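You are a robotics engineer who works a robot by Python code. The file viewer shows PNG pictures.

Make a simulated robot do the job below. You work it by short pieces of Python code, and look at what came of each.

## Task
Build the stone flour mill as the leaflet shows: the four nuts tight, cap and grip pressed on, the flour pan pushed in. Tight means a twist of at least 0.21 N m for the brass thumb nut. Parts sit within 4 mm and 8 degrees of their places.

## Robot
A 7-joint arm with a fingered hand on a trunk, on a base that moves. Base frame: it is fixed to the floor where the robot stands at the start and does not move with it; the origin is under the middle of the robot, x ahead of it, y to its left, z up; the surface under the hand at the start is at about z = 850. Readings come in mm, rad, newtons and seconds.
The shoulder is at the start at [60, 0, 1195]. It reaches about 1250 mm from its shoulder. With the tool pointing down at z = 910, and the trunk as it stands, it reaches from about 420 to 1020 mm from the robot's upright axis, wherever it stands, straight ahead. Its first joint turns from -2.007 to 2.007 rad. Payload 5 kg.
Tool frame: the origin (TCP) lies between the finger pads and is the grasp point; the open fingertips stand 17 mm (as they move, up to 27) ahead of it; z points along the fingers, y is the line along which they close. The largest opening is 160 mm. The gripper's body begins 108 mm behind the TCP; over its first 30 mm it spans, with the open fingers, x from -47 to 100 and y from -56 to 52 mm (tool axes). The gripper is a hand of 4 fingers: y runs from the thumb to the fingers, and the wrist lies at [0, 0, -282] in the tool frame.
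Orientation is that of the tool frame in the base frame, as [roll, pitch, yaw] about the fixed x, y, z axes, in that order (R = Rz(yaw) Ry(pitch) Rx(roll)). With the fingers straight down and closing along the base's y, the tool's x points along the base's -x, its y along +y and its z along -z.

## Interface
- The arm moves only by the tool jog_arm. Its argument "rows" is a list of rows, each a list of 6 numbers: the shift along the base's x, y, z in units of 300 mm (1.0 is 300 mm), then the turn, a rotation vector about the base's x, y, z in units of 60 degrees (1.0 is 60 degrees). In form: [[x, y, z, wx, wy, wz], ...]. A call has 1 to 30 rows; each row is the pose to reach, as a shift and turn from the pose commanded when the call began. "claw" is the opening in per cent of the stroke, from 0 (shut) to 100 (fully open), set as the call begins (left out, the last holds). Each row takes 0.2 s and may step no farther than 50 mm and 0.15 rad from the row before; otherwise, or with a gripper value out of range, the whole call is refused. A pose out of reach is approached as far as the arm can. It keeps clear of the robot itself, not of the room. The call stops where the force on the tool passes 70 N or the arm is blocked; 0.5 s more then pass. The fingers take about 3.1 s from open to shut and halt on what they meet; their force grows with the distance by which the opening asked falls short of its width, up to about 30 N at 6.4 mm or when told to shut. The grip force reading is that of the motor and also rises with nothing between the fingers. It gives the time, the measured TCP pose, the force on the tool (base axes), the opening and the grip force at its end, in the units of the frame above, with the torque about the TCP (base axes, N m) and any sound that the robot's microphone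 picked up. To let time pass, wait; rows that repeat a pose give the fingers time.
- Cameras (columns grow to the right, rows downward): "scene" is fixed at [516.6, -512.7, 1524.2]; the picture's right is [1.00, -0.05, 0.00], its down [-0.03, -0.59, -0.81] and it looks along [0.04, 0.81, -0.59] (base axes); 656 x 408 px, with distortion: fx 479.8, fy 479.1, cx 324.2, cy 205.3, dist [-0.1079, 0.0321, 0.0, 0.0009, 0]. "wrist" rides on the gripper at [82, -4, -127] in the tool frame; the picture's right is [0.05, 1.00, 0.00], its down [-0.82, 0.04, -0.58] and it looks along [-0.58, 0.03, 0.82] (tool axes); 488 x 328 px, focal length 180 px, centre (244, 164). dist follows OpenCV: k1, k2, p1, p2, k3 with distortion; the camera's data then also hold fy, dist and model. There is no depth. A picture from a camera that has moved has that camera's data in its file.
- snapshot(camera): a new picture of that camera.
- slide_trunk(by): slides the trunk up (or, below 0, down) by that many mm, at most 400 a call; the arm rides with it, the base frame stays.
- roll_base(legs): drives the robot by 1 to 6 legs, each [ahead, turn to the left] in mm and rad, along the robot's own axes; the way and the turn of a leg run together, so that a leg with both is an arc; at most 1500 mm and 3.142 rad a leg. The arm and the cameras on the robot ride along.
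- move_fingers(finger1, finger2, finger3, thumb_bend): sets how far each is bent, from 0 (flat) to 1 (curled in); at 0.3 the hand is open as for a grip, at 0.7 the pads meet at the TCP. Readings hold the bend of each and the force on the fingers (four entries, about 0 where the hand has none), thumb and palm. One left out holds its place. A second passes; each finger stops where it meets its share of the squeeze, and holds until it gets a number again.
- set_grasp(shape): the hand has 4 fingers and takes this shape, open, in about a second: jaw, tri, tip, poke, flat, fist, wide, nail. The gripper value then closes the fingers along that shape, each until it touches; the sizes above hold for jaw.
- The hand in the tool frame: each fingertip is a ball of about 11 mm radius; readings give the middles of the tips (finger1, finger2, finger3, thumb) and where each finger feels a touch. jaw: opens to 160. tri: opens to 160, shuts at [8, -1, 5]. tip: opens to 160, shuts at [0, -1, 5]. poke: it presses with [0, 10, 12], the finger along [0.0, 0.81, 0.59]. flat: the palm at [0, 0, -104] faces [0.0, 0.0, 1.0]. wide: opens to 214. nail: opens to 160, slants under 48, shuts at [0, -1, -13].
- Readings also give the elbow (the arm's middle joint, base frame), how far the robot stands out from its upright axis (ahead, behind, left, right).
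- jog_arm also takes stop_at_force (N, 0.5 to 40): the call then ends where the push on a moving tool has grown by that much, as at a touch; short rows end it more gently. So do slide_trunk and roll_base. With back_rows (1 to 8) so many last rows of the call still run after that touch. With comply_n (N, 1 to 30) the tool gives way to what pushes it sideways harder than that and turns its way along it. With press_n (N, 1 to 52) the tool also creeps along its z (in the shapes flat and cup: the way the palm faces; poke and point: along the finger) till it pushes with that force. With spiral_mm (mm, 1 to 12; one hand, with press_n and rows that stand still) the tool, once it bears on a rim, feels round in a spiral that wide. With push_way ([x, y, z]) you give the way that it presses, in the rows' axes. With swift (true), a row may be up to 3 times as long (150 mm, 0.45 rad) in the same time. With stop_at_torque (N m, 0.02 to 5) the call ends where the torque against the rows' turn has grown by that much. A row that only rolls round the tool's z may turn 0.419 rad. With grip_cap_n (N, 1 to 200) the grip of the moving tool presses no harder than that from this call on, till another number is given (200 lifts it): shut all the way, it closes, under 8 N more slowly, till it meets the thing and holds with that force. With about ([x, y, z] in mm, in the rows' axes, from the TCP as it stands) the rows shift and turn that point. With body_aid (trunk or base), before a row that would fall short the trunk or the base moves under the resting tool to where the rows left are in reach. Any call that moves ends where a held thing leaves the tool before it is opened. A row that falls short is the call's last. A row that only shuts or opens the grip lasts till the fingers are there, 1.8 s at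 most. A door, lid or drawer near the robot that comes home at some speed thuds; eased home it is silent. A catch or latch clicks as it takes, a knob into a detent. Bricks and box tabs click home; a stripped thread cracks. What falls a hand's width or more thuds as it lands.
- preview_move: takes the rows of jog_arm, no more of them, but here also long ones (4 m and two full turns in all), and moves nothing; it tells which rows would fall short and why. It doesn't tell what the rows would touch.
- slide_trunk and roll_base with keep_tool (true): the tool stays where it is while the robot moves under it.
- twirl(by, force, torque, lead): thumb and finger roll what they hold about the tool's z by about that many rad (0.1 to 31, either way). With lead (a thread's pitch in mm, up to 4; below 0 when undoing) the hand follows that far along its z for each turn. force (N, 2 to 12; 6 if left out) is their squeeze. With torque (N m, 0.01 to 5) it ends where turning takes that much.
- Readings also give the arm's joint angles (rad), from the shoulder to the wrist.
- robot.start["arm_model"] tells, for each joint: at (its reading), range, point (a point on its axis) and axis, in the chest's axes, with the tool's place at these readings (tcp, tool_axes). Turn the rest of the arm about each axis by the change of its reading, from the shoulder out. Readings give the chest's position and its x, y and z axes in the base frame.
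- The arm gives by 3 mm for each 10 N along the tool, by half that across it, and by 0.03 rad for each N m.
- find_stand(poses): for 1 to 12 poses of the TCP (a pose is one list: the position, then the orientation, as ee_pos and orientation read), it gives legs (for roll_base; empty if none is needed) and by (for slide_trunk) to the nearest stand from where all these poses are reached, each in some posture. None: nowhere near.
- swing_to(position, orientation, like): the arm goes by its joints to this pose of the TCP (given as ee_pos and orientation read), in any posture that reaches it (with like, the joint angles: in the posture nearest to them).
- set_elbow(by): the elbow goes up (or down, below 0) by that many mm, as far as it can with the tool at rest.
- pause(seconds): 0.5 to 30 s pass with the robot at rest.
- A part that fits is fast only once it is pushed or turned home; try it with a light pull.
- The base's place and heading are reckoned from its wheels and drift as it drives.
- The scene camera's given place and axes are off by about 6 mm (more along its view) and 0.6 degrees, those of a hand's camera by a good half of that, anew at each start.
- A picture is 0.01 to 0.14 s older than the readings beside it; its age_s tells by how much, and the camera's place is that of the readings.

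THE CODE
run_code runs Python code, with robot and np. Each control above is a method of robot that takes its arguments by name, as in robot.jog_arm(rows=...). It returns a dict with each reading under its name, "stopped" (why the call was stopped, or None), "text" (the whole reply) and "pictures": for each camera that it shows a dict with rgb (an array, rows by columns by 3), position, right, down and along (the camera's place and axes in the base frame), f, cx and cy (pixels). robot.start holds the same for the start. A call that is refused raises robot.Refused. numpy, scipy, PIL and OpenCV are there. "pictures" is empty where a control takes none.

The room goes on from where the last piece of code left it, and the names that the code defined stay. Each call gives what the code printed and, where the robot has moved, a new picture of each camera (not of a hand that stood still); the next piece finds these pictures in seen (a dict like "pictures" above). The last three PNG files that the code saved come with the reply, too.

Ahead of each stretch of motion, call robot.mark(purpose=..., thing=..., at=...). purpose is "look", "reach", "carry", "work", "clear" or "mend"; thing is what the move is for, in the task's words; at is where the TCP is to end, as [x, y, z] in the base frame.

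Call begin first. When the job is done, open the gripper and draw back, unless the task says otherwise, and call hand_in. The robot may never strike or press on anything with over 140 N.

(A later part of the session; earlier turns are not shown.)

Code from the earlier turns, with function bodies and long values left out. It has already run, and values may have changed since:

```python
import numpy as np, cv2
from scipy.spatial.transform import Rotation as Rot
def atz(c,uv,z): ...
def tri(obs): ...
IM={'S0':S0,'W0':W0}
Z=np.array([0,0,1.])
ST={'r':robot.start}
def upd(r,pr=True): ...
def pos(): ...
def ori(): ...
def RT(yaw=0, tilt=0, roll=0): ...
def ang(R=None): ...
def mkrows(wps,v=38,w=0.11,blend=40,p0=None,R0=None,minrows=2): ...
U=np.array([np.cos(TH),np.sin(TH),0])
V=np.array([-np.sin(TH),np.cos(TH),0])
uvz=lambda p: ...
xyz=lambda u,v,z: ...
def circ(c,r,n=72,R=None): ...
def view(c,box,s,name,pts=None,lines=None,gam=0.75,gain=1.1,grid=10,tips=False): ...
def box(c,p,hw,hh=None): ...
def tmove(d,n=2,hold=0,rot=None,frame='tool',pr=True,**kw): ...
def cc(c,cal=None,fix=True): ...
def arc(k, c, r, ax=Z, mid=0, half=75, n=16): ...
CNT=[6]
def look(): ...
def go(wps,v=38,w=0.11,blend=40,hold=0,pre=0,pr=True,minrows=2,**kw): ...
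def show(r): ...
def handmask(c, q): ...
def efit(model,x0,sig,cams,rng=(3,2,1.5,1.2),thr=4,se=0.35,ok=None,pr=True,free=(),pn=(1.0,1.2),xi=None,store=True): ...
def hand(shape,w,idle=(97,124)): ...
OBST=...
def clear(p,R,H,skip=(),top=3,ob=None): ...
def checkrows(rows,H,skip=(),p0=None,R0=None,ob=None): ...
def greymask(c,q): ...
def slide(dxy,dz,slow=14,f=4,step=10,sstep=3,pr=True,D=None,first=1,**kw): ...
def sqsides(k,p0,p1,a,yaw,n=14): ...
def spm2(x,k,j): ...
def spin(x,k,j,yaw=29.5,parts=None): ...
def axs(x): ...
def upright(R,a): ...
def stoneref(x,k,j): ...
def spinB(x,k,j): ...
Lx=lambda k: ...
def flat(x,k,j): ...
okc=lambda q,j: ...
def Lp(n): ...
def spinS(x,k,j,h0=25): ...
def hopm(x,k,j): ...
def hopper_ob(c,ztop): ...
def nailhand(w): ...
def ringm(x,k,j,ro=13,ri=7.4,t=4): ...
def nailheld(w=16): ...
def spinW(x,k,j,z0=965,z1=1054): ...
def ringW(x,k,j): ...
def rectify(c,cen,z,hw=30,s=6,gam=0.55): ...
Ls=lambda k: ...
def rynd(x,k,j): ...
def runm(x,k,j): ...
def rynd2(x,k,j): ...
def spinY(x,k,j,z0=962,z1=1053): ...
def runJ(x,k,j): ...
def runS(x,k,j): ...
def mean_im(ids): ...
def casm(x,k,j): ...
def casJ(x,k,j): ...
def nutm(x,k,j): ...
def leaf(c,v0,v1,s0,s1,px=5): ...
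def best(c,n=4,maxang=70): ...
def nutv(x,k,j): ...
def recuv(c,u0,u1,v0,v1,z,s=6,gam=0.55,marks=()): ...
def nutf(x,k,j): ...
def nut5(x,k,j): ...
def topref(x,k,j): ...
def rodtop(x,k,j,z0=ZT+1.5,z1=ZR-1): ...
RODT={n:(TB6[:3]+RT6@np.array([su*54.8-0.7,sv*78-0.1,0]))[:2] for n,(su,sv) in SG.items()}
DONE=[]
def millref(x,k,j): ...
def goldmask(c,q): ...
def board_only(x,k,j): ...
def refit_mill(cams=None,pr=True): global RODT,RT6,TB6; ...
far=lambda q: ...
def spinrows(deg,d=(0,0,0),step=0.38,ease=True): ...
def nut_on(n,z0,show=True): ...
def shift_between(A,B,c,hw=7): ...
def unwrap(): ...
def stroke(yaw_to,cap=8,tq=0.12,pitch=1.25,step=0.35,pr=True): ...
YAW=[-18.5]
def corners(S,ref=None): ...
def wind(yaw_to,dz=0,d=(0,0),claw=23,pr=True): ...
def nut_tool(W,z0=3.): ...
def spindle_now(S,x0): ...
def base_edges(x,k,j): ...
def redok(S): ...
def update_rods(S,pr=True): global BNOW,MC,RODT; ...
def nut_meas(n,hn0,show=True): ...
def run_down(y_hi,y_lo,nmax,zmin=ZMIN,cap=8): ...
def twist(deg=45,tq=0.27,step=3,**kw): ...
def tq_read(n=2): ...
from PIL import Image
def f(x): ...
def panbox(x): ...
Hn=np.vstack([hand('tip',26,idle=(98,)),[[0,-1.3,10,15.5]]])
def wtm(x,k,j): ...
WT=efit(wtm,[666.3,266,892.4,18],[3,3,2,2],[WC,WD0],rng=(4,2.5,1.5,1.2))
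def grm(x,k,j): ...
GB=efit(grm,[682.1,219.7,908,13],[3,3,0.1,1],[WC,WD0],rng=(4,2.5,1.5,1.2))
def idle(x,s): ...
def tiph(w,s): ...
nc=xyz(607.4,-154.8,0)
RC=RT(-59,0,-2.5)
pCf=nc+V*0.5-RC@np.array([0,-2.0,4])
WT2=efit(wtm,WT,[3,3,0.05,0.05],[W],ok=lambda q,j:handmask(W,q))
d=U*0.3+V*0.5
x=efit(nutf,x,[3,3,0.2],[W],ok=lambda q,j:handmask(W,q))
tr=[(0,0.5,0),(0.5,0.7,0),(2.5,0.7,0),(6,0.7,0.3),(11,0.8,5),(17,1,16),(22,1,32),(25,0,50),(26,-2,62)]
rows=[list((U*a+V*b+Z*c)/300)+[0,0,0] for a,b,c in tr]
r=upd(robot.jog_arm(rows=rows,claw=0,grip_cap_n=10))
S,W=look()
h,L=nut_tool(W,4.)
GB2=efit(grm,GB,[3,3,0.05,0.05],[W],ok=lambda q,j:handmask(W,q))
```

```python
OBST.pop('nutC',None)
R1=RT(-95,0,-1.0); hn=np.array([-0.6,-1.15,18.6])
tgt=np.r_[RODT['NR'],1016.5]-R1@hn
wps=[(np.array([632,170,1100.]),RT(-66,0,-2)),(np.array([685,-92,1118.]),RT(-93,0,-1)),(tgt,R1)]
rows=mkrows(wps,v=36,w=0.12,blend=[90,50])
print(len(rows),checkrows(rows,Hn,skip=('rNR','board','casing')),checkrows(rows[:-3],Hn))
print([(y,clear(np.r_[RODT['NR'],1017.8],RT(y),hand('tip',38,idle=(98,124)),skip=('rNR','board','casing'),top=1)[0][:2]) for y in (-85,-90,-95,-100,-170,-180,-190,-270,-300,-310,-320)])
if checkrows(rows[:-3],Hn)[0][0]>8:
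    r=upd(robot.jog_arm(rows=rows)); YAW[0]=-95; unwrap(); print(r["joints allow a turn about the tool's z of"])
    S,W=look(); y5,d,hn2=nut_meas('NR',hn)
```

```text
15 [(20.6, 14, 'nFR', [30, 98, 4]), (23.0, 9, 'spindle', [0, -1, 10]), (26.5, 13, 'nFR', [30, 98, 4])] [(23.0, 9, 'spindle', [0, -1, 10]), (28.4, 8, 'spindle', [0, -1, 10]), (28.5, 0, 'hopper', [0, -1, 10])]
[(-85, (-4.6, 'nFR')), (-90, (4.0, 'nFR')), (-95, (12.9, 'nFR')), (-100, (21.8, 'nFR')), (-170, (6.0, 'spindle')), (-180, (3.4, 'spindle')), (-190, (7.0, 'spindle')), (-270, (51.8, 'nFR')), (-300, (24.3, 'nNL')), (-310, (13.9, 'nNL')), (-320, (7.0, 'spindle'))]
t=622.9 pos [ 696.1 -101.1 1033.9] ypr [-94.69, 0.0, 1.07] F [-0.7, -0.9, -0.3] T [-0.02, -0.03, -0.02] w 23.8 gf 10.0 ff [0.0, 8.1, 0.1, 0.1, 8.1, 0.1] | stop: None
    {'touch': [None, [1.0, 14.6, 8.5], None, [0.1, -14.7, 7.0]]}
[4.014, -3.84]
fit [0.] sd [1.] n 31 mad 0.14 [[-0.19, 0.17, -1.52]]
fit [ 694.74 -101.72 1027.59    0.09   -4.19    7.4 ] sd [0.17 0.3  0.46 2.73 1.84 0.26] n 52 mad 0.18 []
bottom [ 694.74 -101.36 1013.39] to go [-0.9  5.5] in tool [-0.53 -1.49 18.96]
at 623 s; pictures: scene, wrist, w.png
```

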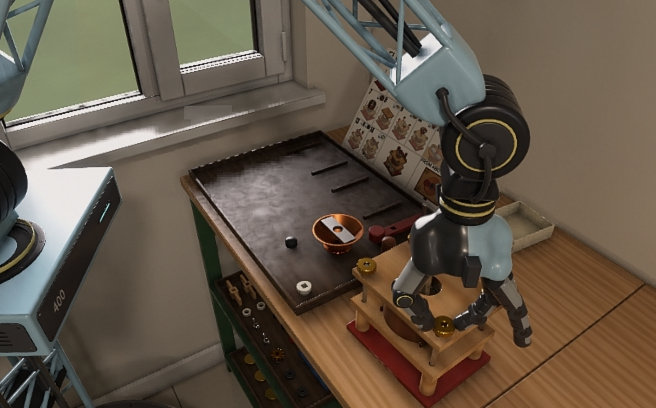

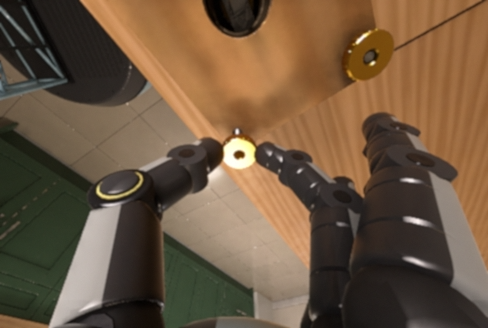

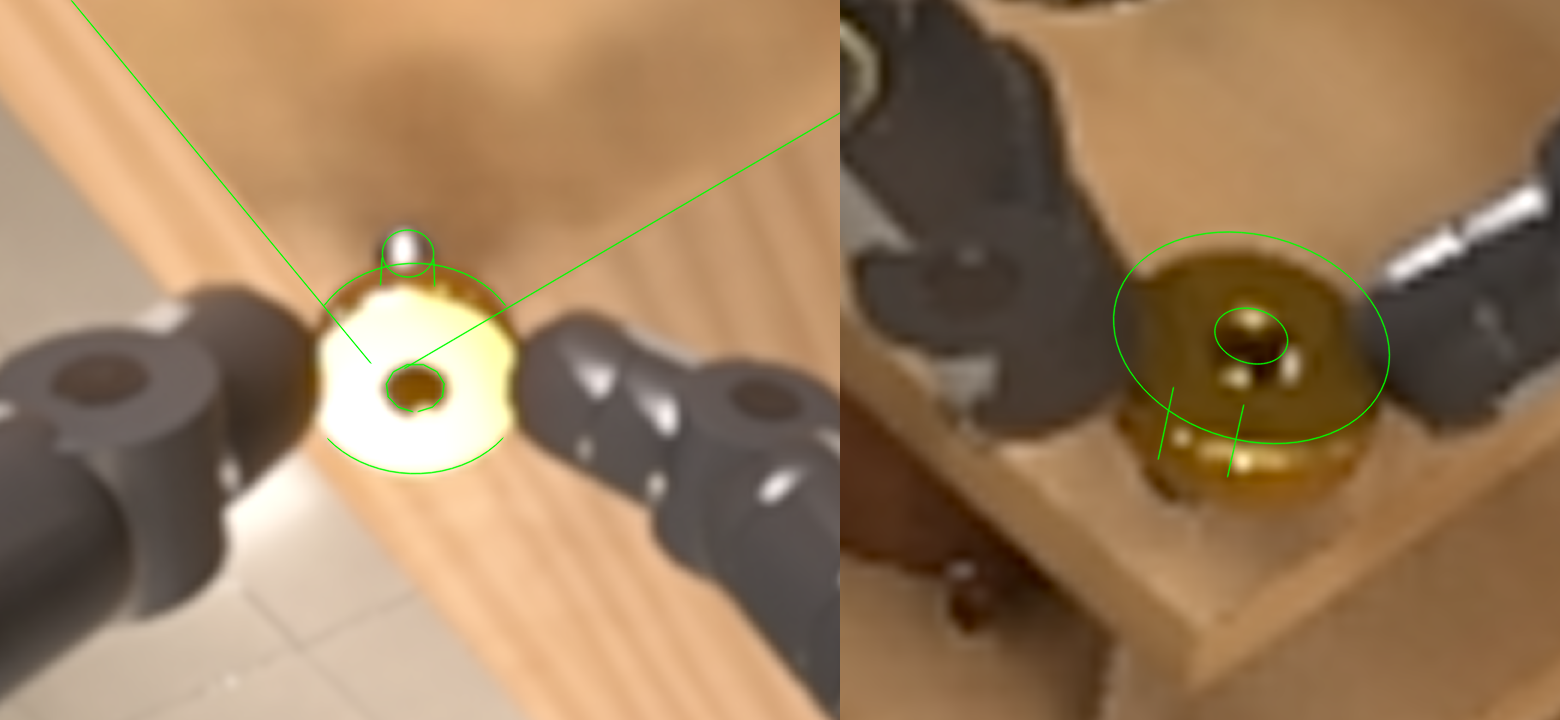

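```python
r=tmove([-0.6,4.6,0.3],n=3,frame='base')
S,W=look(); y5,d,hn2=nut_meas('NR',hn)
def m(x,k,j):
    c=np.array(x[:3]); ax=np.array([x[3],x[4],100.]); ax/=np.linalg.norm(ax)
    return [arc(k,c,15.1,ax,180,55,16),arc(k,c-ax*7.6,15.1,ax,0,55,16),arc(k,c,3.9,ax,0,175,10)]
y=efit(m,y5[:5],[2,2,2,4,4],[W,S],ok=lambda q,j:handmask(W,q) if j==0 else greymask(S,q)); print(RODT['NR']-y[:2])
```

```text
t=623.9 pos [ 696.2  -94.7 1034. ] ypr [-94.69, -0.11, 1.18] F [0.7, 0.1, -1.3] T [-0.03, -0.01, 0.0] w 23.8 gf 9.8 ff [0.0, 8.1, 0.1, 0.0, 8.1, 0.1] | stop: None
    {'touch': [None, [0.1, 13.8, 8.1], None, [0.1, -15.1, 6.7]]}
fit [0.] sd [1.] n 35 mad 0.16 [[-0.32, 0.03, -0.57]]
fit [ 694.42  -95.45 1028.64   -1.33   -3.8     7.43] sd [0.18 0.3  0.46 2.7  1.86 0.26] n 52 mad 0.18 []
bottom [ 694.53  -95.13 1014.44] to go [-0.69 -0.73] in tool [-0.52 -1.7  18.96]
fit [ 694.23  -96.68 1026.44   -1.68   -1.58] sd [0.17 0.13 0.16 2.41 1.71] n 78 mad 0.12 []
[-0.4   0.83]
at 624 s; pictures: scene, wrist, w.png
```

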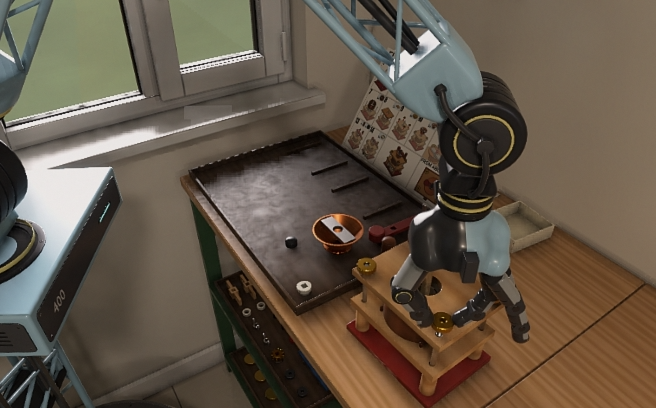

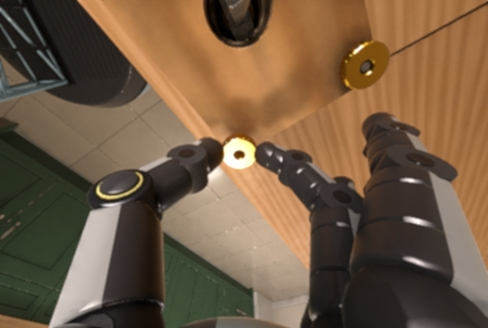

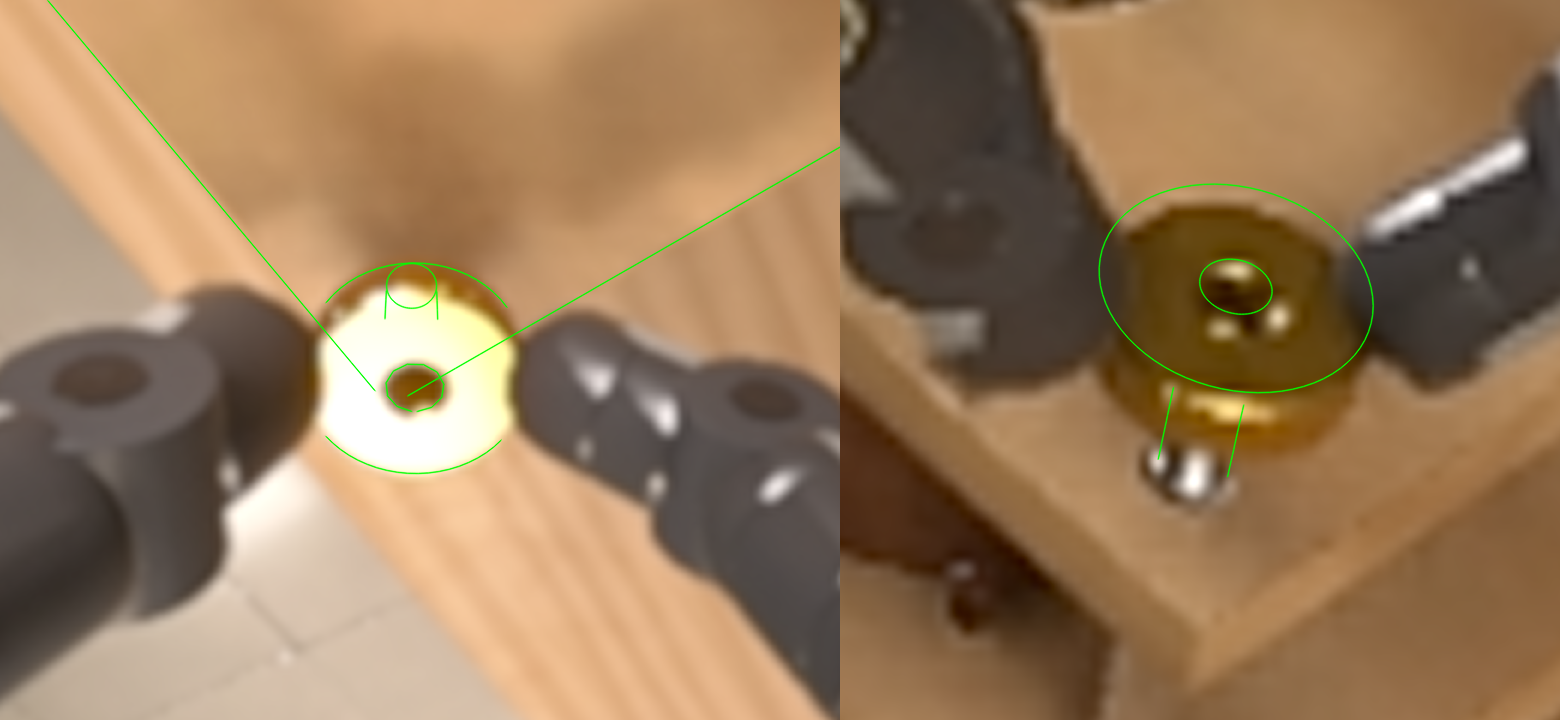

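```python
r=slide([-0.7,0.3],12,slow=14,f=2.5,sstep=2,first=1)
S,W=look(); y5,d,hn2=nut_meas('NR',hn+[0,0,2])
y=efit(m,y5[:5],[2,2,2,4,4],[W,S],ok=lambda q,j:handmask(W,q) if j==0 else greymask(S,q)); print(RODT['NR']-y[:2])
```

```text
t=625.2 pos [ 695.3  -92.7 1032.1] ypr [-94.63, -0.11, 1.35] F [2.1, 0.7, 3.7] T [0.01, -0.01, 0.0] w 16.7 gf 5.1 ff [0.0, 2.2, 0.0, 0.0, 2.1, 0.0] | stop: stopped in row 4: the force on the tool changed by as much as was asked; the commanded pose now lies on the row's line, as far along as the tool got
    {'touch': [None, [-0.3, 9.9, 11.5], None, [-0.6, -16.1, 14.5]]}
fit [0.] sd [1.] n 29 mad 0.16 [[2.46, -1.39, -2.3]]
fit [ 694.42  -93.7  1023.21    2.55    0.69    7.51] sd [0.24 0.35 0.49 2.82 2.85 0.29] n 22 mad 0.3 []
bottom [ 694.21  -93.76 1009.01] to go [-0.37 -2.1 ] in tool [ 0.08 -4.07 20.7 ]
fit [ 693.51  -92.13 1025.2     0.78    0.15] sd [0.25 0.2  0.32 3.55 3.11] n 30 mad 0.24 []
[ 0.33 -3.73]
at 625 s; pictures: scene, wrist, w.png
```

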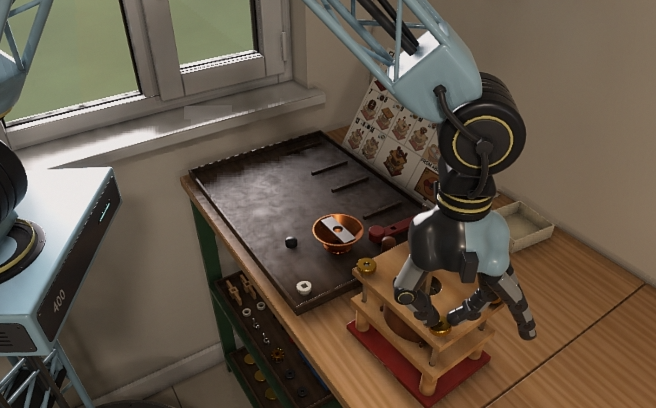

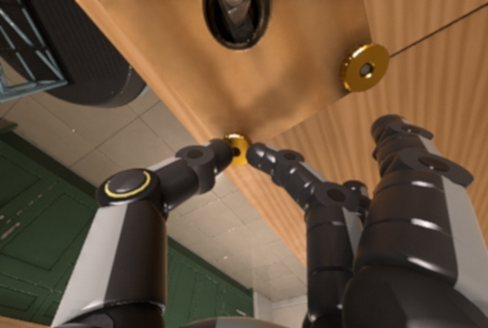

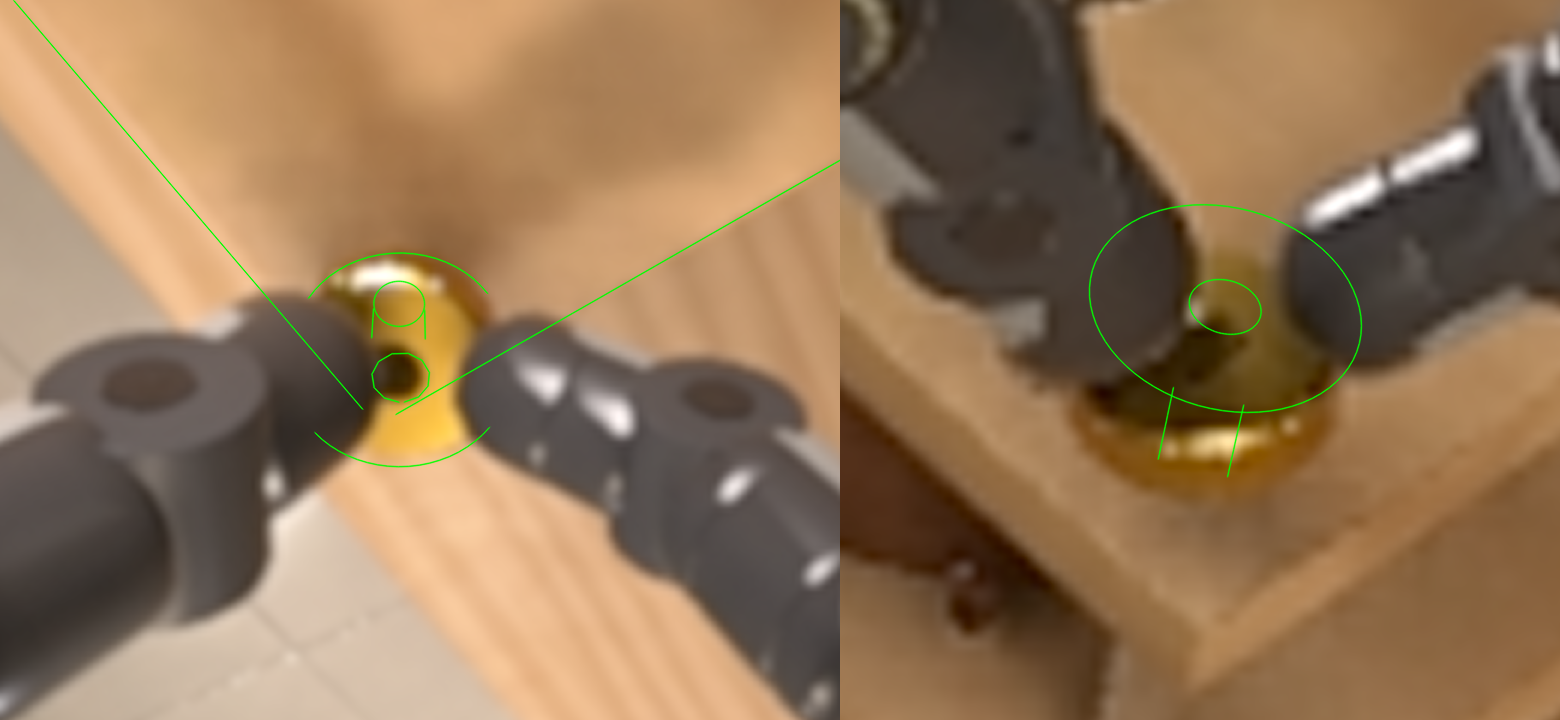

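```python
print(r['fingertips'])
def m2(x,k,j):
    c=np.array(x[:3]); ax=np.array([x[3],x[4],100.]); ax/=np.linalg.norm(ax)
    if j==0: return [arc(k,c,15.1,ax,180,30,10),arc(k,c-ax*7.6,15.1,ax,0,50,16),arc(k,c,3.9,ax,0,175,10)]
    return [arc(k,c,15.1,ax,180,20,6),arc(k,c-ax*7.6,15.1,ax,0,75,24)]
W.pop('fix',None)
for z0 in (1018,1020.5):
    y=efit(m2,[*RODT['NR'],z0,0,0],[2,2,3,6,6],[W,S],ok=lambda q,j:np.ones(len(q),bool)); print(RODT['NR']-y[:2])
a=view(W,(190,110,290,190),8,None,grid=0,lines=m2(y,cc(W),0)); b=view(S,box(S,np.r_[RODT['NR'],1015],20,20),16,None,grid=0,lines=m2(y,cc(S),1)+[circ(y[:3],4)])
Image.fromarray(np.hstack([a[:640],b[:640]])).save('w.png')
```

```text
[[29.7, 104.7, -0.6], [-0.6, 14.9, 4.6], [-29.7, 103.7, -0.6], [0.1, -18.1, 2.0]]
fit [ 691.5   -95.95 1018.78   -2.05   -4.5 ] sd [0.2  0.18 0.23 4.17 2.66] n 53 mad 0.18 []
[2.33 0.1 ]
fit [ 691.52  -96.16 1018.92   -2.66   -5.68] sd [0.2  0.18 0.23 3.79 2.6 ] n 55 mad 0.21 []
[2.32 0.31]
at 625 s; pictures: w.png
```

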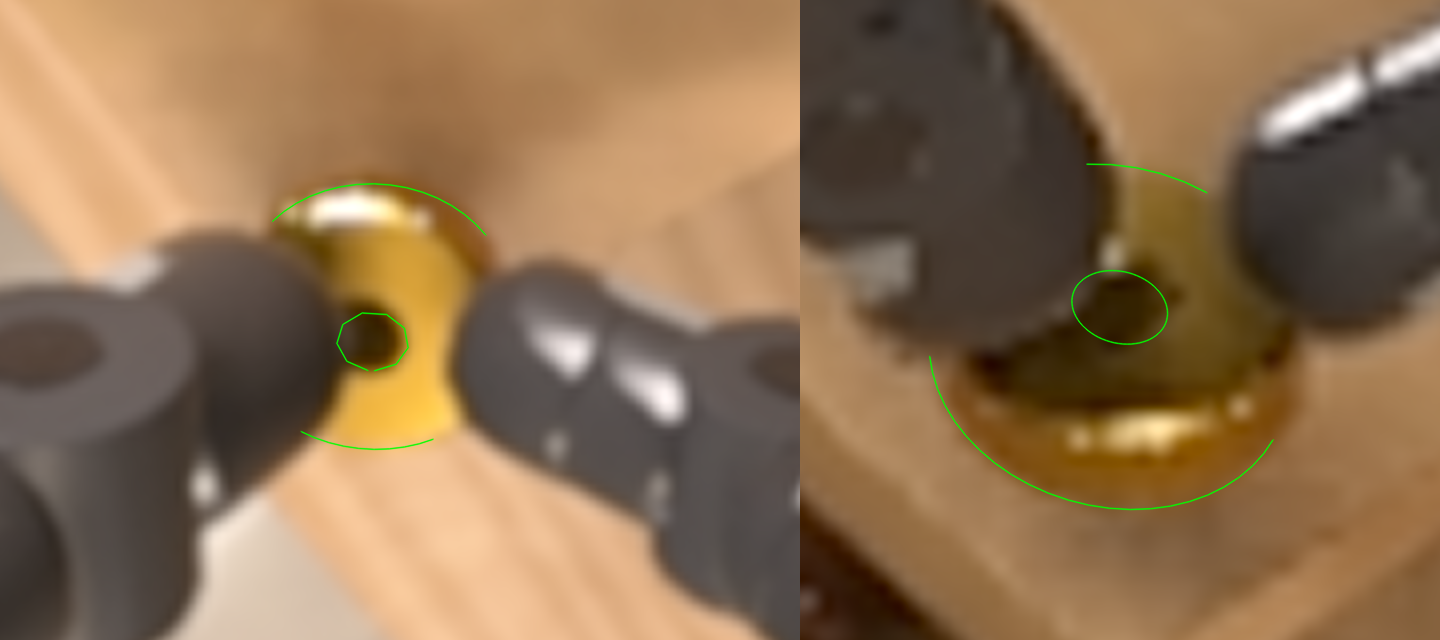

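```python
robot.mark(purpose='mend',thing='brass thumb nut',at=[693.3,-96,1021.5])
R1=RT(-94); p0=pos()
rows=[[0]*6]*2+mkrows([(p0+[-1.5,-2.3,-3],R1),(p0+[-1.5,-2.3,1021.8-p0[2]],R1)],v=5,blend=2)
r=upd(robot.jog_arm(rows=rows,claw=24)); unwrap()
S,W=look()
y=efit(m,[*y[:3],0,0],[2,2,3,6,6],[W,S],ok=lambda q,j:handmask(W,q) if j==0 else greymask(S,q)); print(RODT['NR']-y[:2],ori().T@(y[:3]-pos()))
h,L=nut_tool(W,pos()[2]-y[2]); print(h)
a=view(W,(190,110,290,190),8,None,grid=0,lines=m(y,cc(W),0)); b=view(S,box(S,np.r_[RODT['NR'],1015],20,20),16,None,grid=0,lines=m(y,cc(S),1))
Image.fromarray(np.hstack([a[:640],b[:640]])).save('w.png')
```

```text
t=628.1 pos [ 691.9  -95.  1021.3] ypr [-94.23, -0.11, 0.03] F [-0.8, 0.1, 0.1] T [-0.01, 0.01, 0.02] w 38.3 gf 0.1 ff [0.0, 0.0, 0.0, 0.1, 0.0, 0.1] | stop: None
fit [ 692.44  -96.29 1017.44    0.13    0.94] sd [0.19 0.16 0.17 2.59 1.96] n 75 mad 0.2 []
[1.4  0.43] [-1.24  0.63  3.86]
[-0.87  0.26  3.37]
at 628 s; pictures: scene, wrist, w.png
```

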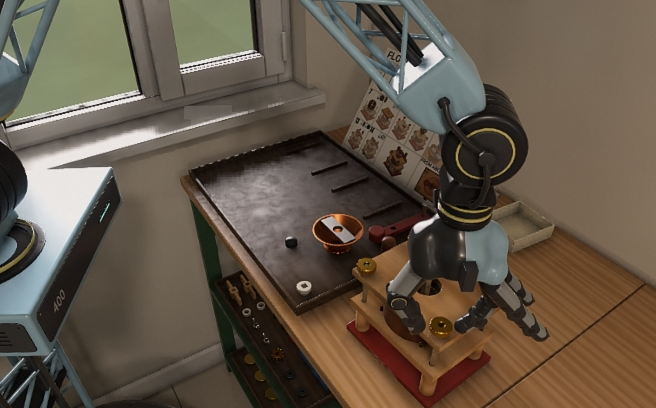

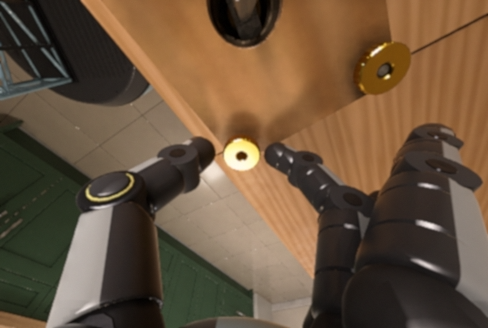

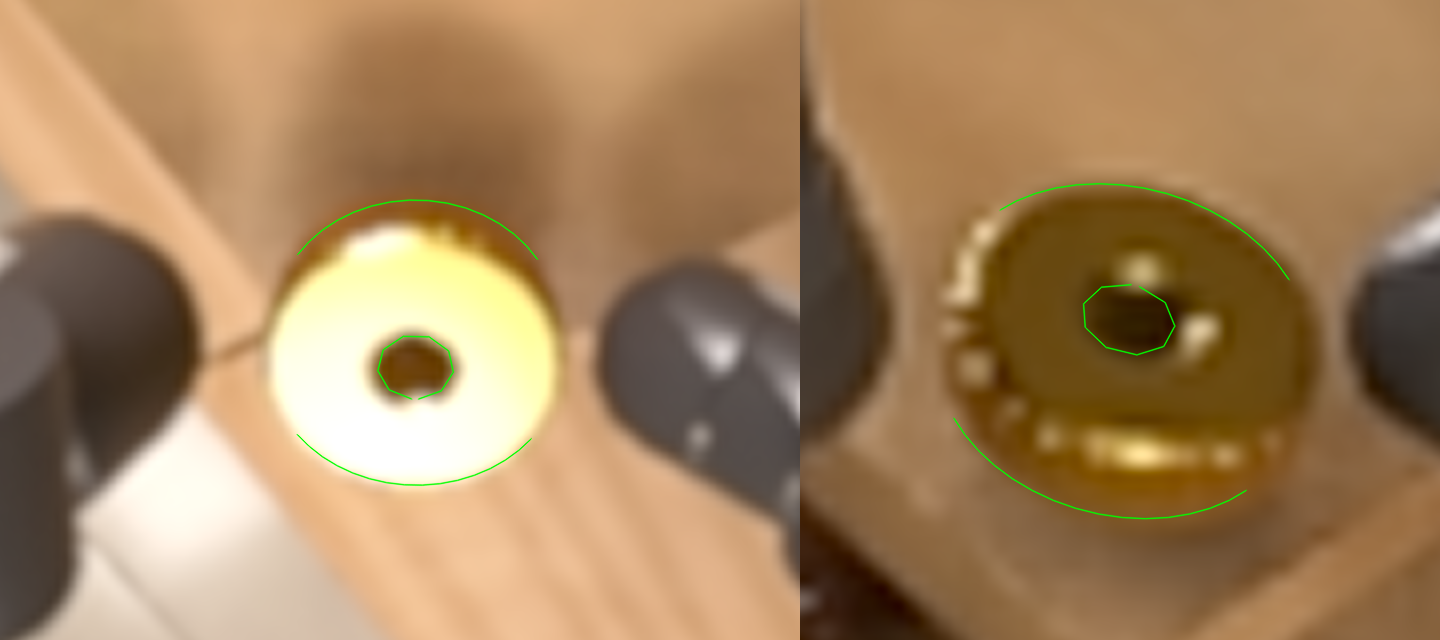

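```python
Sx=IM['S%d'%(CNT[0]-6)]
print([ (i,IM['S%d'%i]['tcp']) for i in range(CNT[0]-9,CNT[0]-3)])
for i in (CNT[0]-5,CNT[0]-6):
    spn=spindle_now(IM['S%d'%i],[692.5,-4.5,32])
view(IM['S%d'%i],box(S,np.r_[MC,1035],30,36),12,'a.png',grid=0,lines=sqsides(cc(S),np.r_[MC+(spn[:2]-MC)*0.5,1003],np.r_[MC+(spn[:2]-MC)*0.885,1054],4.85,spn[2])+[circ(np.r_[spn[:2],1069],4)])
```

```text
[(152, array([ 701.2,   96.7, 1017.5])), (153, array([ 700.2,   92.1, 1018.2])), (154, array([606.1, 167.8, 914.2])), (155, array([604.4, 163.9, 895.5])), (156, array([607.1, 164.7, 878.4])), (157, array([627.2, 178.6, 941. ]))]
fit [693.67  -9.3   44.19] sd [0.28 0.65 3.45] n 54 mad 0.12 []
fit [693.7   -9.12  43.9 ] sd [0.28 0.71 3.49] n 53 mad 0.1 []
at 628 s; pictures: a.png
```

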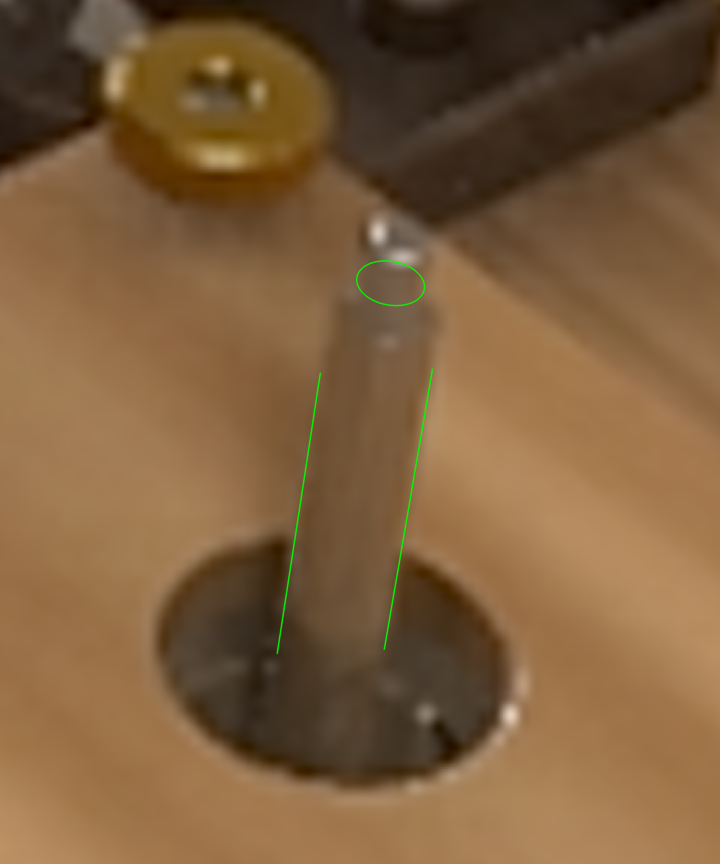

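```python
b=box(S,np.r_[MC,1035],30,36); qs=(b[0]+(398-5.5)/12,b[1]+(234-5.5)/12)
ids=[i for i in range(140,152) if abs(ang(IM['W%d'%i]['R'])[0]-55)<2]; print(ids)
Wi=IM['W%d'%ids[2]]
view(Wi,(60,0,210,70),8,'w.png',grid=10)
p,e=tri([(cc(IM['S%d'%(CNT[0]-6)]),qs),(cc(Wi),(89.5,27.5))]); print(p,e, atz(cc(S),qs,1069))
```

```text
[141, 142, 143, 144]
[ 697.19   -0.61 1069.44] [[0.4, -0.2], [1.4, -1.3]] [ 696.69   -0.51 1069.  ]
at 628 s; pictures: w.png
```

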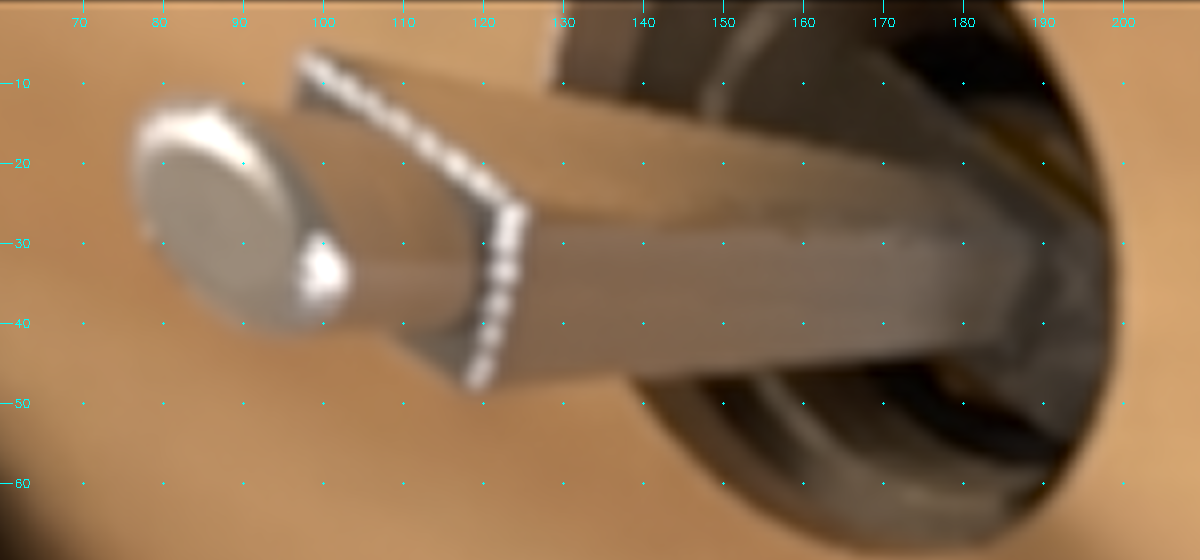

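```python
OBST['spindle']=('c',np.array([697.,-0.6]),7.2,990,1069.5)
robot.mark(purpose='work',thing='brass thumb nut',at=[693,-96,1017.8])
d=ori()@np.array([-0.5,0.9,0])+[0,0,-1.0]
r=upd(robot.jog_arm(rows=[list(d/300)+[0,0,0]]*3,claw=0,grip_cap_n=8))
r=upd(robot.jog_arm(rows=spinrows(-305-YAW[0],(0,0,-1.6),step=0.35),stop_at_torque=0.12,comply_n=2)); YAW[0]=-305 if not r['stopped'] else -200; unwrap()
S,W=look(); h,L=nut_tool(W,4.); print(h,pos()[2]-h[2],YAW, r["joints allow a turn about the tool's z of"])
view(W,(170,90,320,210),6,'w.png',grid=0,lines=L)
```

```text
t=629.2 pos [ 694.2  -95.7 1019.1] ypr [-94.23, -0.11, 0.03] F [0.19, -0.07, 0.05] T [0.0, 0.03, 0.04] w 26.2 gf 8.3 ff [0.0, 4.6, 0.0, 0.0, 4.8, 0.0] | stop: None
    {'touch': [None, [-0.8, 14.6, 5.9], None, [0.6, -14.4, 3.8]]}
t=633.3 pos [ 695.1  -96.7 1017.5] ypr [54.81, 0.06, -0.44] F [1.5, -0.7, -0.2] T [-0.01, 0.01, 0.03] w 25.1 gf 8.0 ff [0.1, 6.2, 0.1, 0.1, 7.9, 0.0] | stop: None
    {'touch': [None, [-1.0, 13.7, 5.0], None, [0.8, -14.3, 3.6]]}
[-0.26 -0.35  3.04] 1014.4642396679805 [np.float64(-305.1912782360848)] [0.349, -6.283]
at 633 s; pictures: scene, wrist, w.png
```

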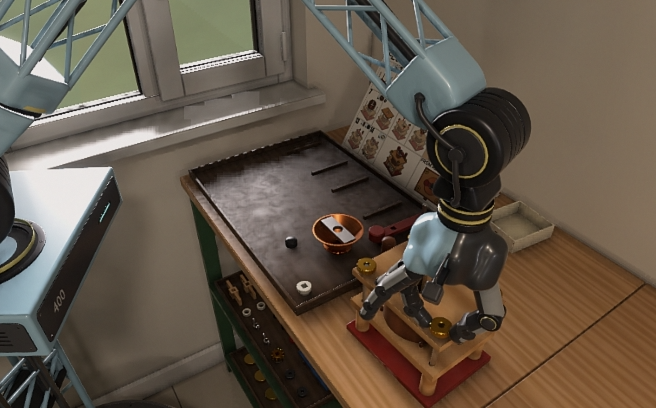

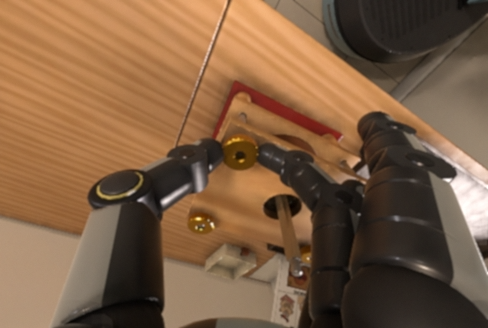

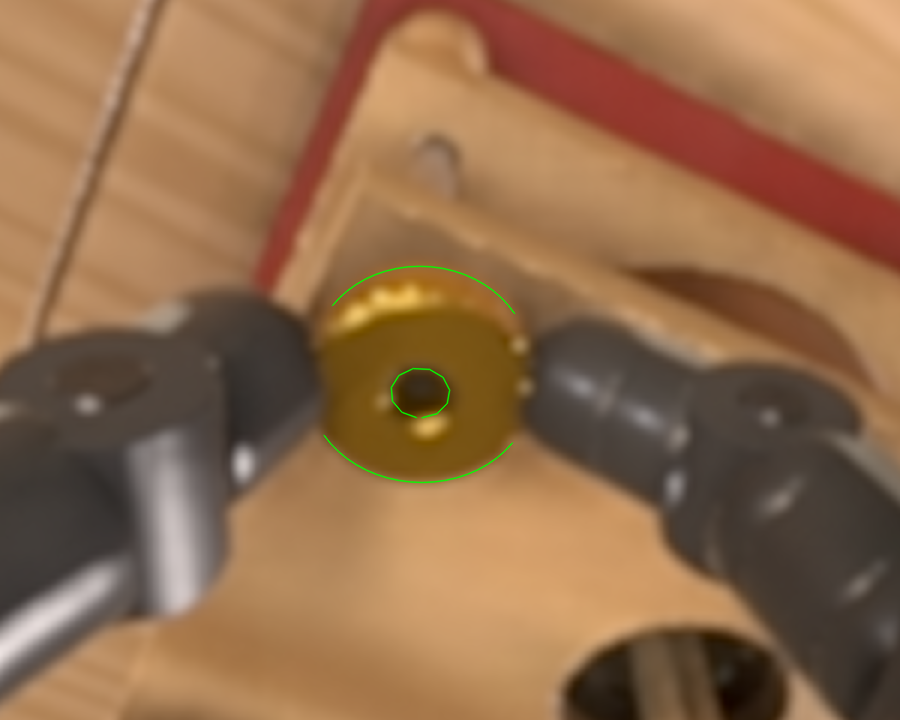

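```python
done=run_down(-95,-307,4)
print(done)
S,W=look(); h,L=nut_tool(W,4.); print(h,pos()[2]-h[2],YAW)
view(W,(170,90,320,210),6,'w.png',grid=0,lines=L)
```

```text
0 nut in tool [ 0.4 -1.   1.7] z 1017.7 1017.4 yaw -307 F [1.8, -0.7, -0.1] T [0.0, -0.03, 0.03] [0.1, 6.7, 0.0, 0.1, 8.5, 0.0] None
1 nut in tool [ 0.6 -0.4  4.3] z 1020.0 1019.4 yaw -307 F [0.2, 0.3, 1.0] T [-0.02, 0.03, 0.0] [0.1, 7.8, 0.0, 0.0, 7.1, 0.1] None
2 nut in tool [ 0.3 -0.9  2.3] z 1016.7 1018.1 yaw -307 F [-2.0, -0.6, 0.4] T [0.04, 0.03, 0.02] [0.1, 6.5, 0.0, 0.0, 5.9, 0.1] None
3 nut in tool [-1.1 -0.7  2.2] z 1016.9 1017.2 yaw -307 F [-2.2, -1.5, -0.6] T [-0.01, 0.04, 0.01] [0.0, 6.4, 0.0, 0.1, 6.5, 0.0] None
False
[-1.31 -0.64  5.06] 1012.1370957344029 [np.float64(-307.368517857582)]
at 671 s; pictures: scene, wrist, w.png
```

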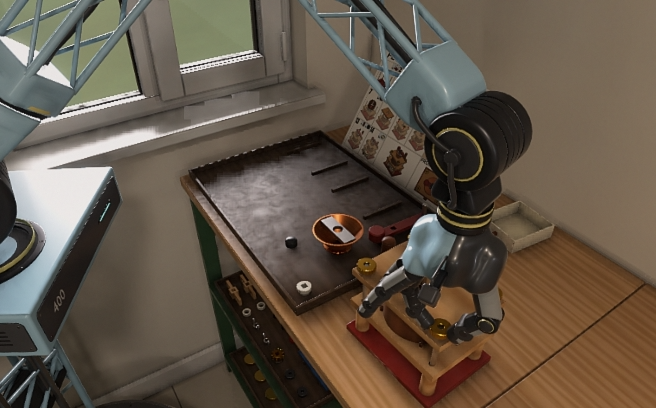

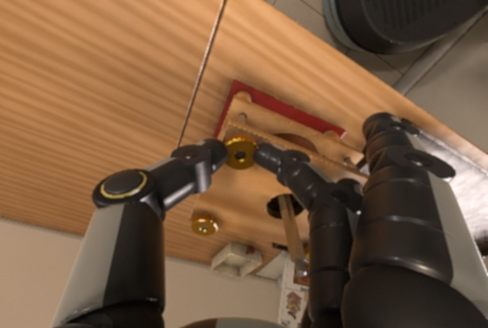

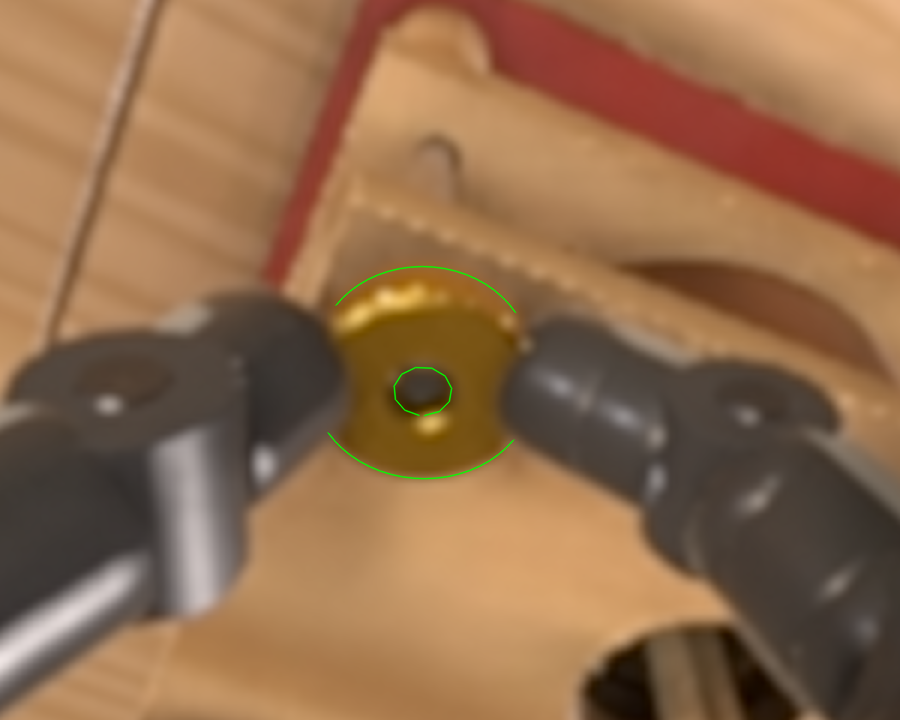

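```python
done=run_down(-95,-307,3)
print(done)
S,W=look(); h,L=nut_tool(W,5.); print(h,pos()[2]-h[2],YAW); show(ST['r'])
view(W,(170,90,320,210),6,'w.png',grid=0,lines=L)
```

```text
0 nut in tool [-0.8 -0.9  4.2] z 1017.0 1016.8 yaw -307 F [2.5, 1.3, -0.3] T [0.03, -0.06, 0.04] [0.1, 6.4, 0.0, 0.0, 6.9, 0.0] None
1 nut in tool [1.4 0.4 5.4] z 1018.3 1018.8 yaw -307 F [3.6, 0.0, 0.3] T [0.0, -0.02, 0.02] [0.0, 5.9, 0.0, 0.0, 8.0, 0.1] None
2 nut in tool [-0.7  0.9  4. ] z 1016.5 1023.7 yaw -307 F [5.5, 1.3, 5.0] T [0.0, -0.15, 0.07] [0.1, 1.4, 0.1, 0.0, 6.6, 0.0] None
False
[ 2.36 -1.69  6.94] 1016.7557182268165 [np.float64(-307.48310941660816)]
t=697.8 pos [ 696.4  -91.8 1023.7] ypr [52.52, -0.17, -0.84] F [5.5, 1.3, 5.0] T [0.0, -0.15, 0.07] w 22.4 gf 5.2 ff [0.1, 1.4, 0.1, 0.0, 6.6, 0.0] | stop: None
    {'touch': [None, [1.8, 11.8, 10.2], None, [1.4, -15.5, 11.4]]}
at 698 s; pictures: scene, wrist, w.png
```

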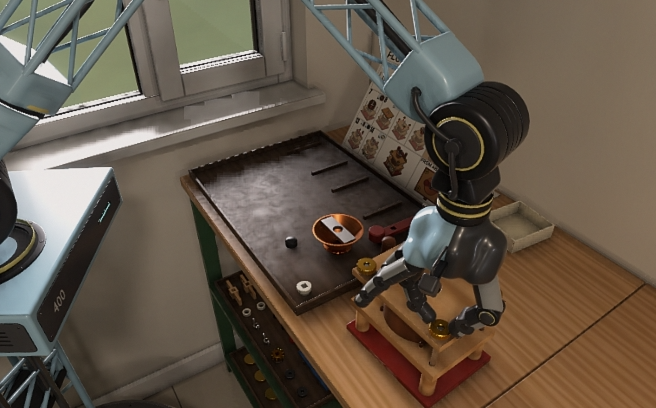

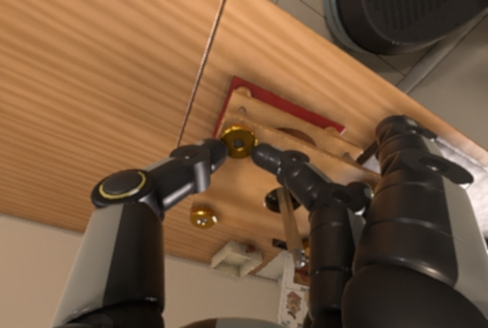

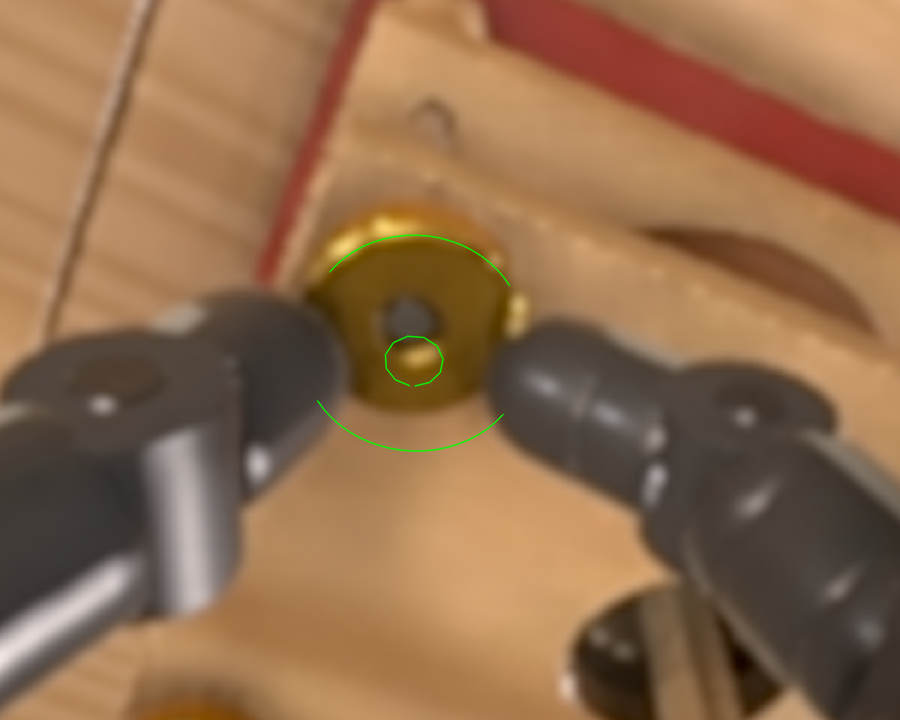

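```python
OBST['nNR']=('c',np.array([693.3,-96.2]),15.2,997,1012); DONE[:]=['NL','FR','FL','NR']
NP={'NR':np.array([693.3,-96.2]),'NL':np.array([609.0,35.2]),'FL':np.array([700.8,94.5]),'FR':np.array([786.0,-36.4])}
for n,ys in (('NR',(-200,-205,-210,-215,-270,-280,-290)),('NL',(-190,-200,-210,-255,-265,-270,-275)),('FL',(-15,-20,-25,-30,-80,-90,-100,-110))):
    print(n,[(y,clear(np.r_[NP[n],995.8],RT(y),nailhand(39),skip=('n'+n,'r'+n,'board','casing'),top=1)[0][:2],clear(np.r_[NP[n],995.8],RT(y),np.array(idle(30,1)+idle(-30,1)),top=1)[0][:2]) for y in ys])
robot.mark(purpose='reach',thing='brass thumb nut',at=[693.3,-96.2,995.8])
p0=pos(); R1=RT(ang()[0])
rows=[[0]*6]+mkrows([(np.r_[NP['NR'],1042],R1)],v=8)
r=upd(robot.jog_arm(rows=rows,claw=24)); unwrap()
print(clear(pos(),ori(),hand('tip',160)))
r=upd(robot.set_grasp(shape='nail'))
def glide(p,yaw_to,n,zfun=None,**kw):
    p0=pos(); dy=yaw_to-YAW[0]; k=np.arange(n)+0.5; sp_=np.minimum(1,np.minimum(k,n-k)/2.0); s=np.cumsum(sp_)/sp_.sum()
    Rl=RT(ang()[0])@ori().T; rows=[]
    for i,t in enumerate(s):
        d=(np.array(p)-p0)*t
        if zfun is not None: d[2]=zfun[i]-p0[2]
        w=Rot.from_matrix(Rl).as_rotvec()*min(1,(i+1)/2)
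        rows.append(list(d/300)+[w[0]/np.radians(60),w[1]/np.radians(60),dy*t/60])
    return rows
rows=glide(np.r_[NP['NR'],1018],-211,15,zfun=[1042]*9+[1040,1037,1033,1027,1021,1018])
rows=[r_[:3]+[0,0,r_[5]] for r_ in rows]
r=upd(robot.jog_arm(rows=rows,claw=24)); YAW[0]=-211; unwrap()
S,W=look(); h,L=nut_tool(W,pos()[2]-1011.8); print(h,r['fingertips'])
view(W,(170,90,320,210),6,'w.png',grid=0,lines=L)
```

```text
NR [(-200, (9.5, 'spindle'), (61.0, 'board')), (-205, (15.7, 'spindle'), (60.7, 'board')), (-210, (22.1, 'spindle'), (60.6, 'board')), (-215, (28.8, 'spindle'), (60.7, 'board')), (-270, (40.3, 'nFR'), (36.6, 'board')), (-280, (50.0, 'nFR'), (24.4, 'board')), (-290, (39.8, 'nNL'), (9.7, 'board'))]
NL [(-190, (32.4, 'spindle'), (17.8, 'board')), (-200, (32.3, 'spindle'), (31.0, 'board')), (-210, (32.3, 'spindle'), (43.0, 'board')), (-255, (27.5, 'nFL'), (61.6, 'nNL')), (-265, (20.9, 'spindle'), (61.5, 'nNL')), (-270, (14.4, 'spindle'), (61.4, 'nNL')), (-275, (8.2, 'spindle'), (61.4, 'board'))]
FL [(-15, (3.4, 'spindle'), (61.3, 'board')), (-20, (9.0, 'spindle'), (61.0, 'board')), (-25, (15.2, 'spindle'), (60.4, 'board')), (-30, (21.7, 'spindle'), (60.0, 'board')), (-80, (30.3, 'nNL'), (45.0, 'board')), (-90, (38.8, 'nNL'), (34.3, 'board')), (-100, (48.5, 'nNL'), (22.2, 'board')), (-110, (38.4, 'nFR'), (7.2, 'board'))]
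t=701.4 pos [ 691.3  -94.5 1037.8] ypr [52.86, 0.4, 0.55] F [0.6, 0.0, 0.1] T [-0.02, 0.02, 0.01] w 38.9 gf 0.1 ff [0.1, 0.1, 0.1, 0.0, 0.0, 0.1] | stop: None
[(26.1, 'board', [-30, 97, 4]), (33.0, 'nNL', [-30, 124, -14]), (36.8, 'spindle', [-30, 77, -47])]
t=702.3 pos [ 691.   -94.3 1037.6] ypr [52.86, 0.4, 0.55] F [0.0, 0.1, 0.0] T [0.0, -0.01, -0.02] w 159.9 gf 0.1 ff [0.1, 0.0, 0.1, 0.0, 0.0, 0.0] | stop: None
t=705.8 pos [ 693.6  -98.3 1019.4] ypr [148.89, 0.4, 0.49] F [-0.9, 0.0, 0.1] T [0.01, 0.04, 0.01] w 38.9 gf 0.0 ff [0.1, 0.0, 0.0, 0.1, 0.0, 0.0] | stop: None
[-0.15 -3.19  7.92] [[30.5, 122.8, -12.5], [0.7, 30.4, -12.1], [-29.8, 122.9, -12.8], [-0.5, -31.5, -14.8]]
at 706 s; pictures: scene, wrist, w.png
```

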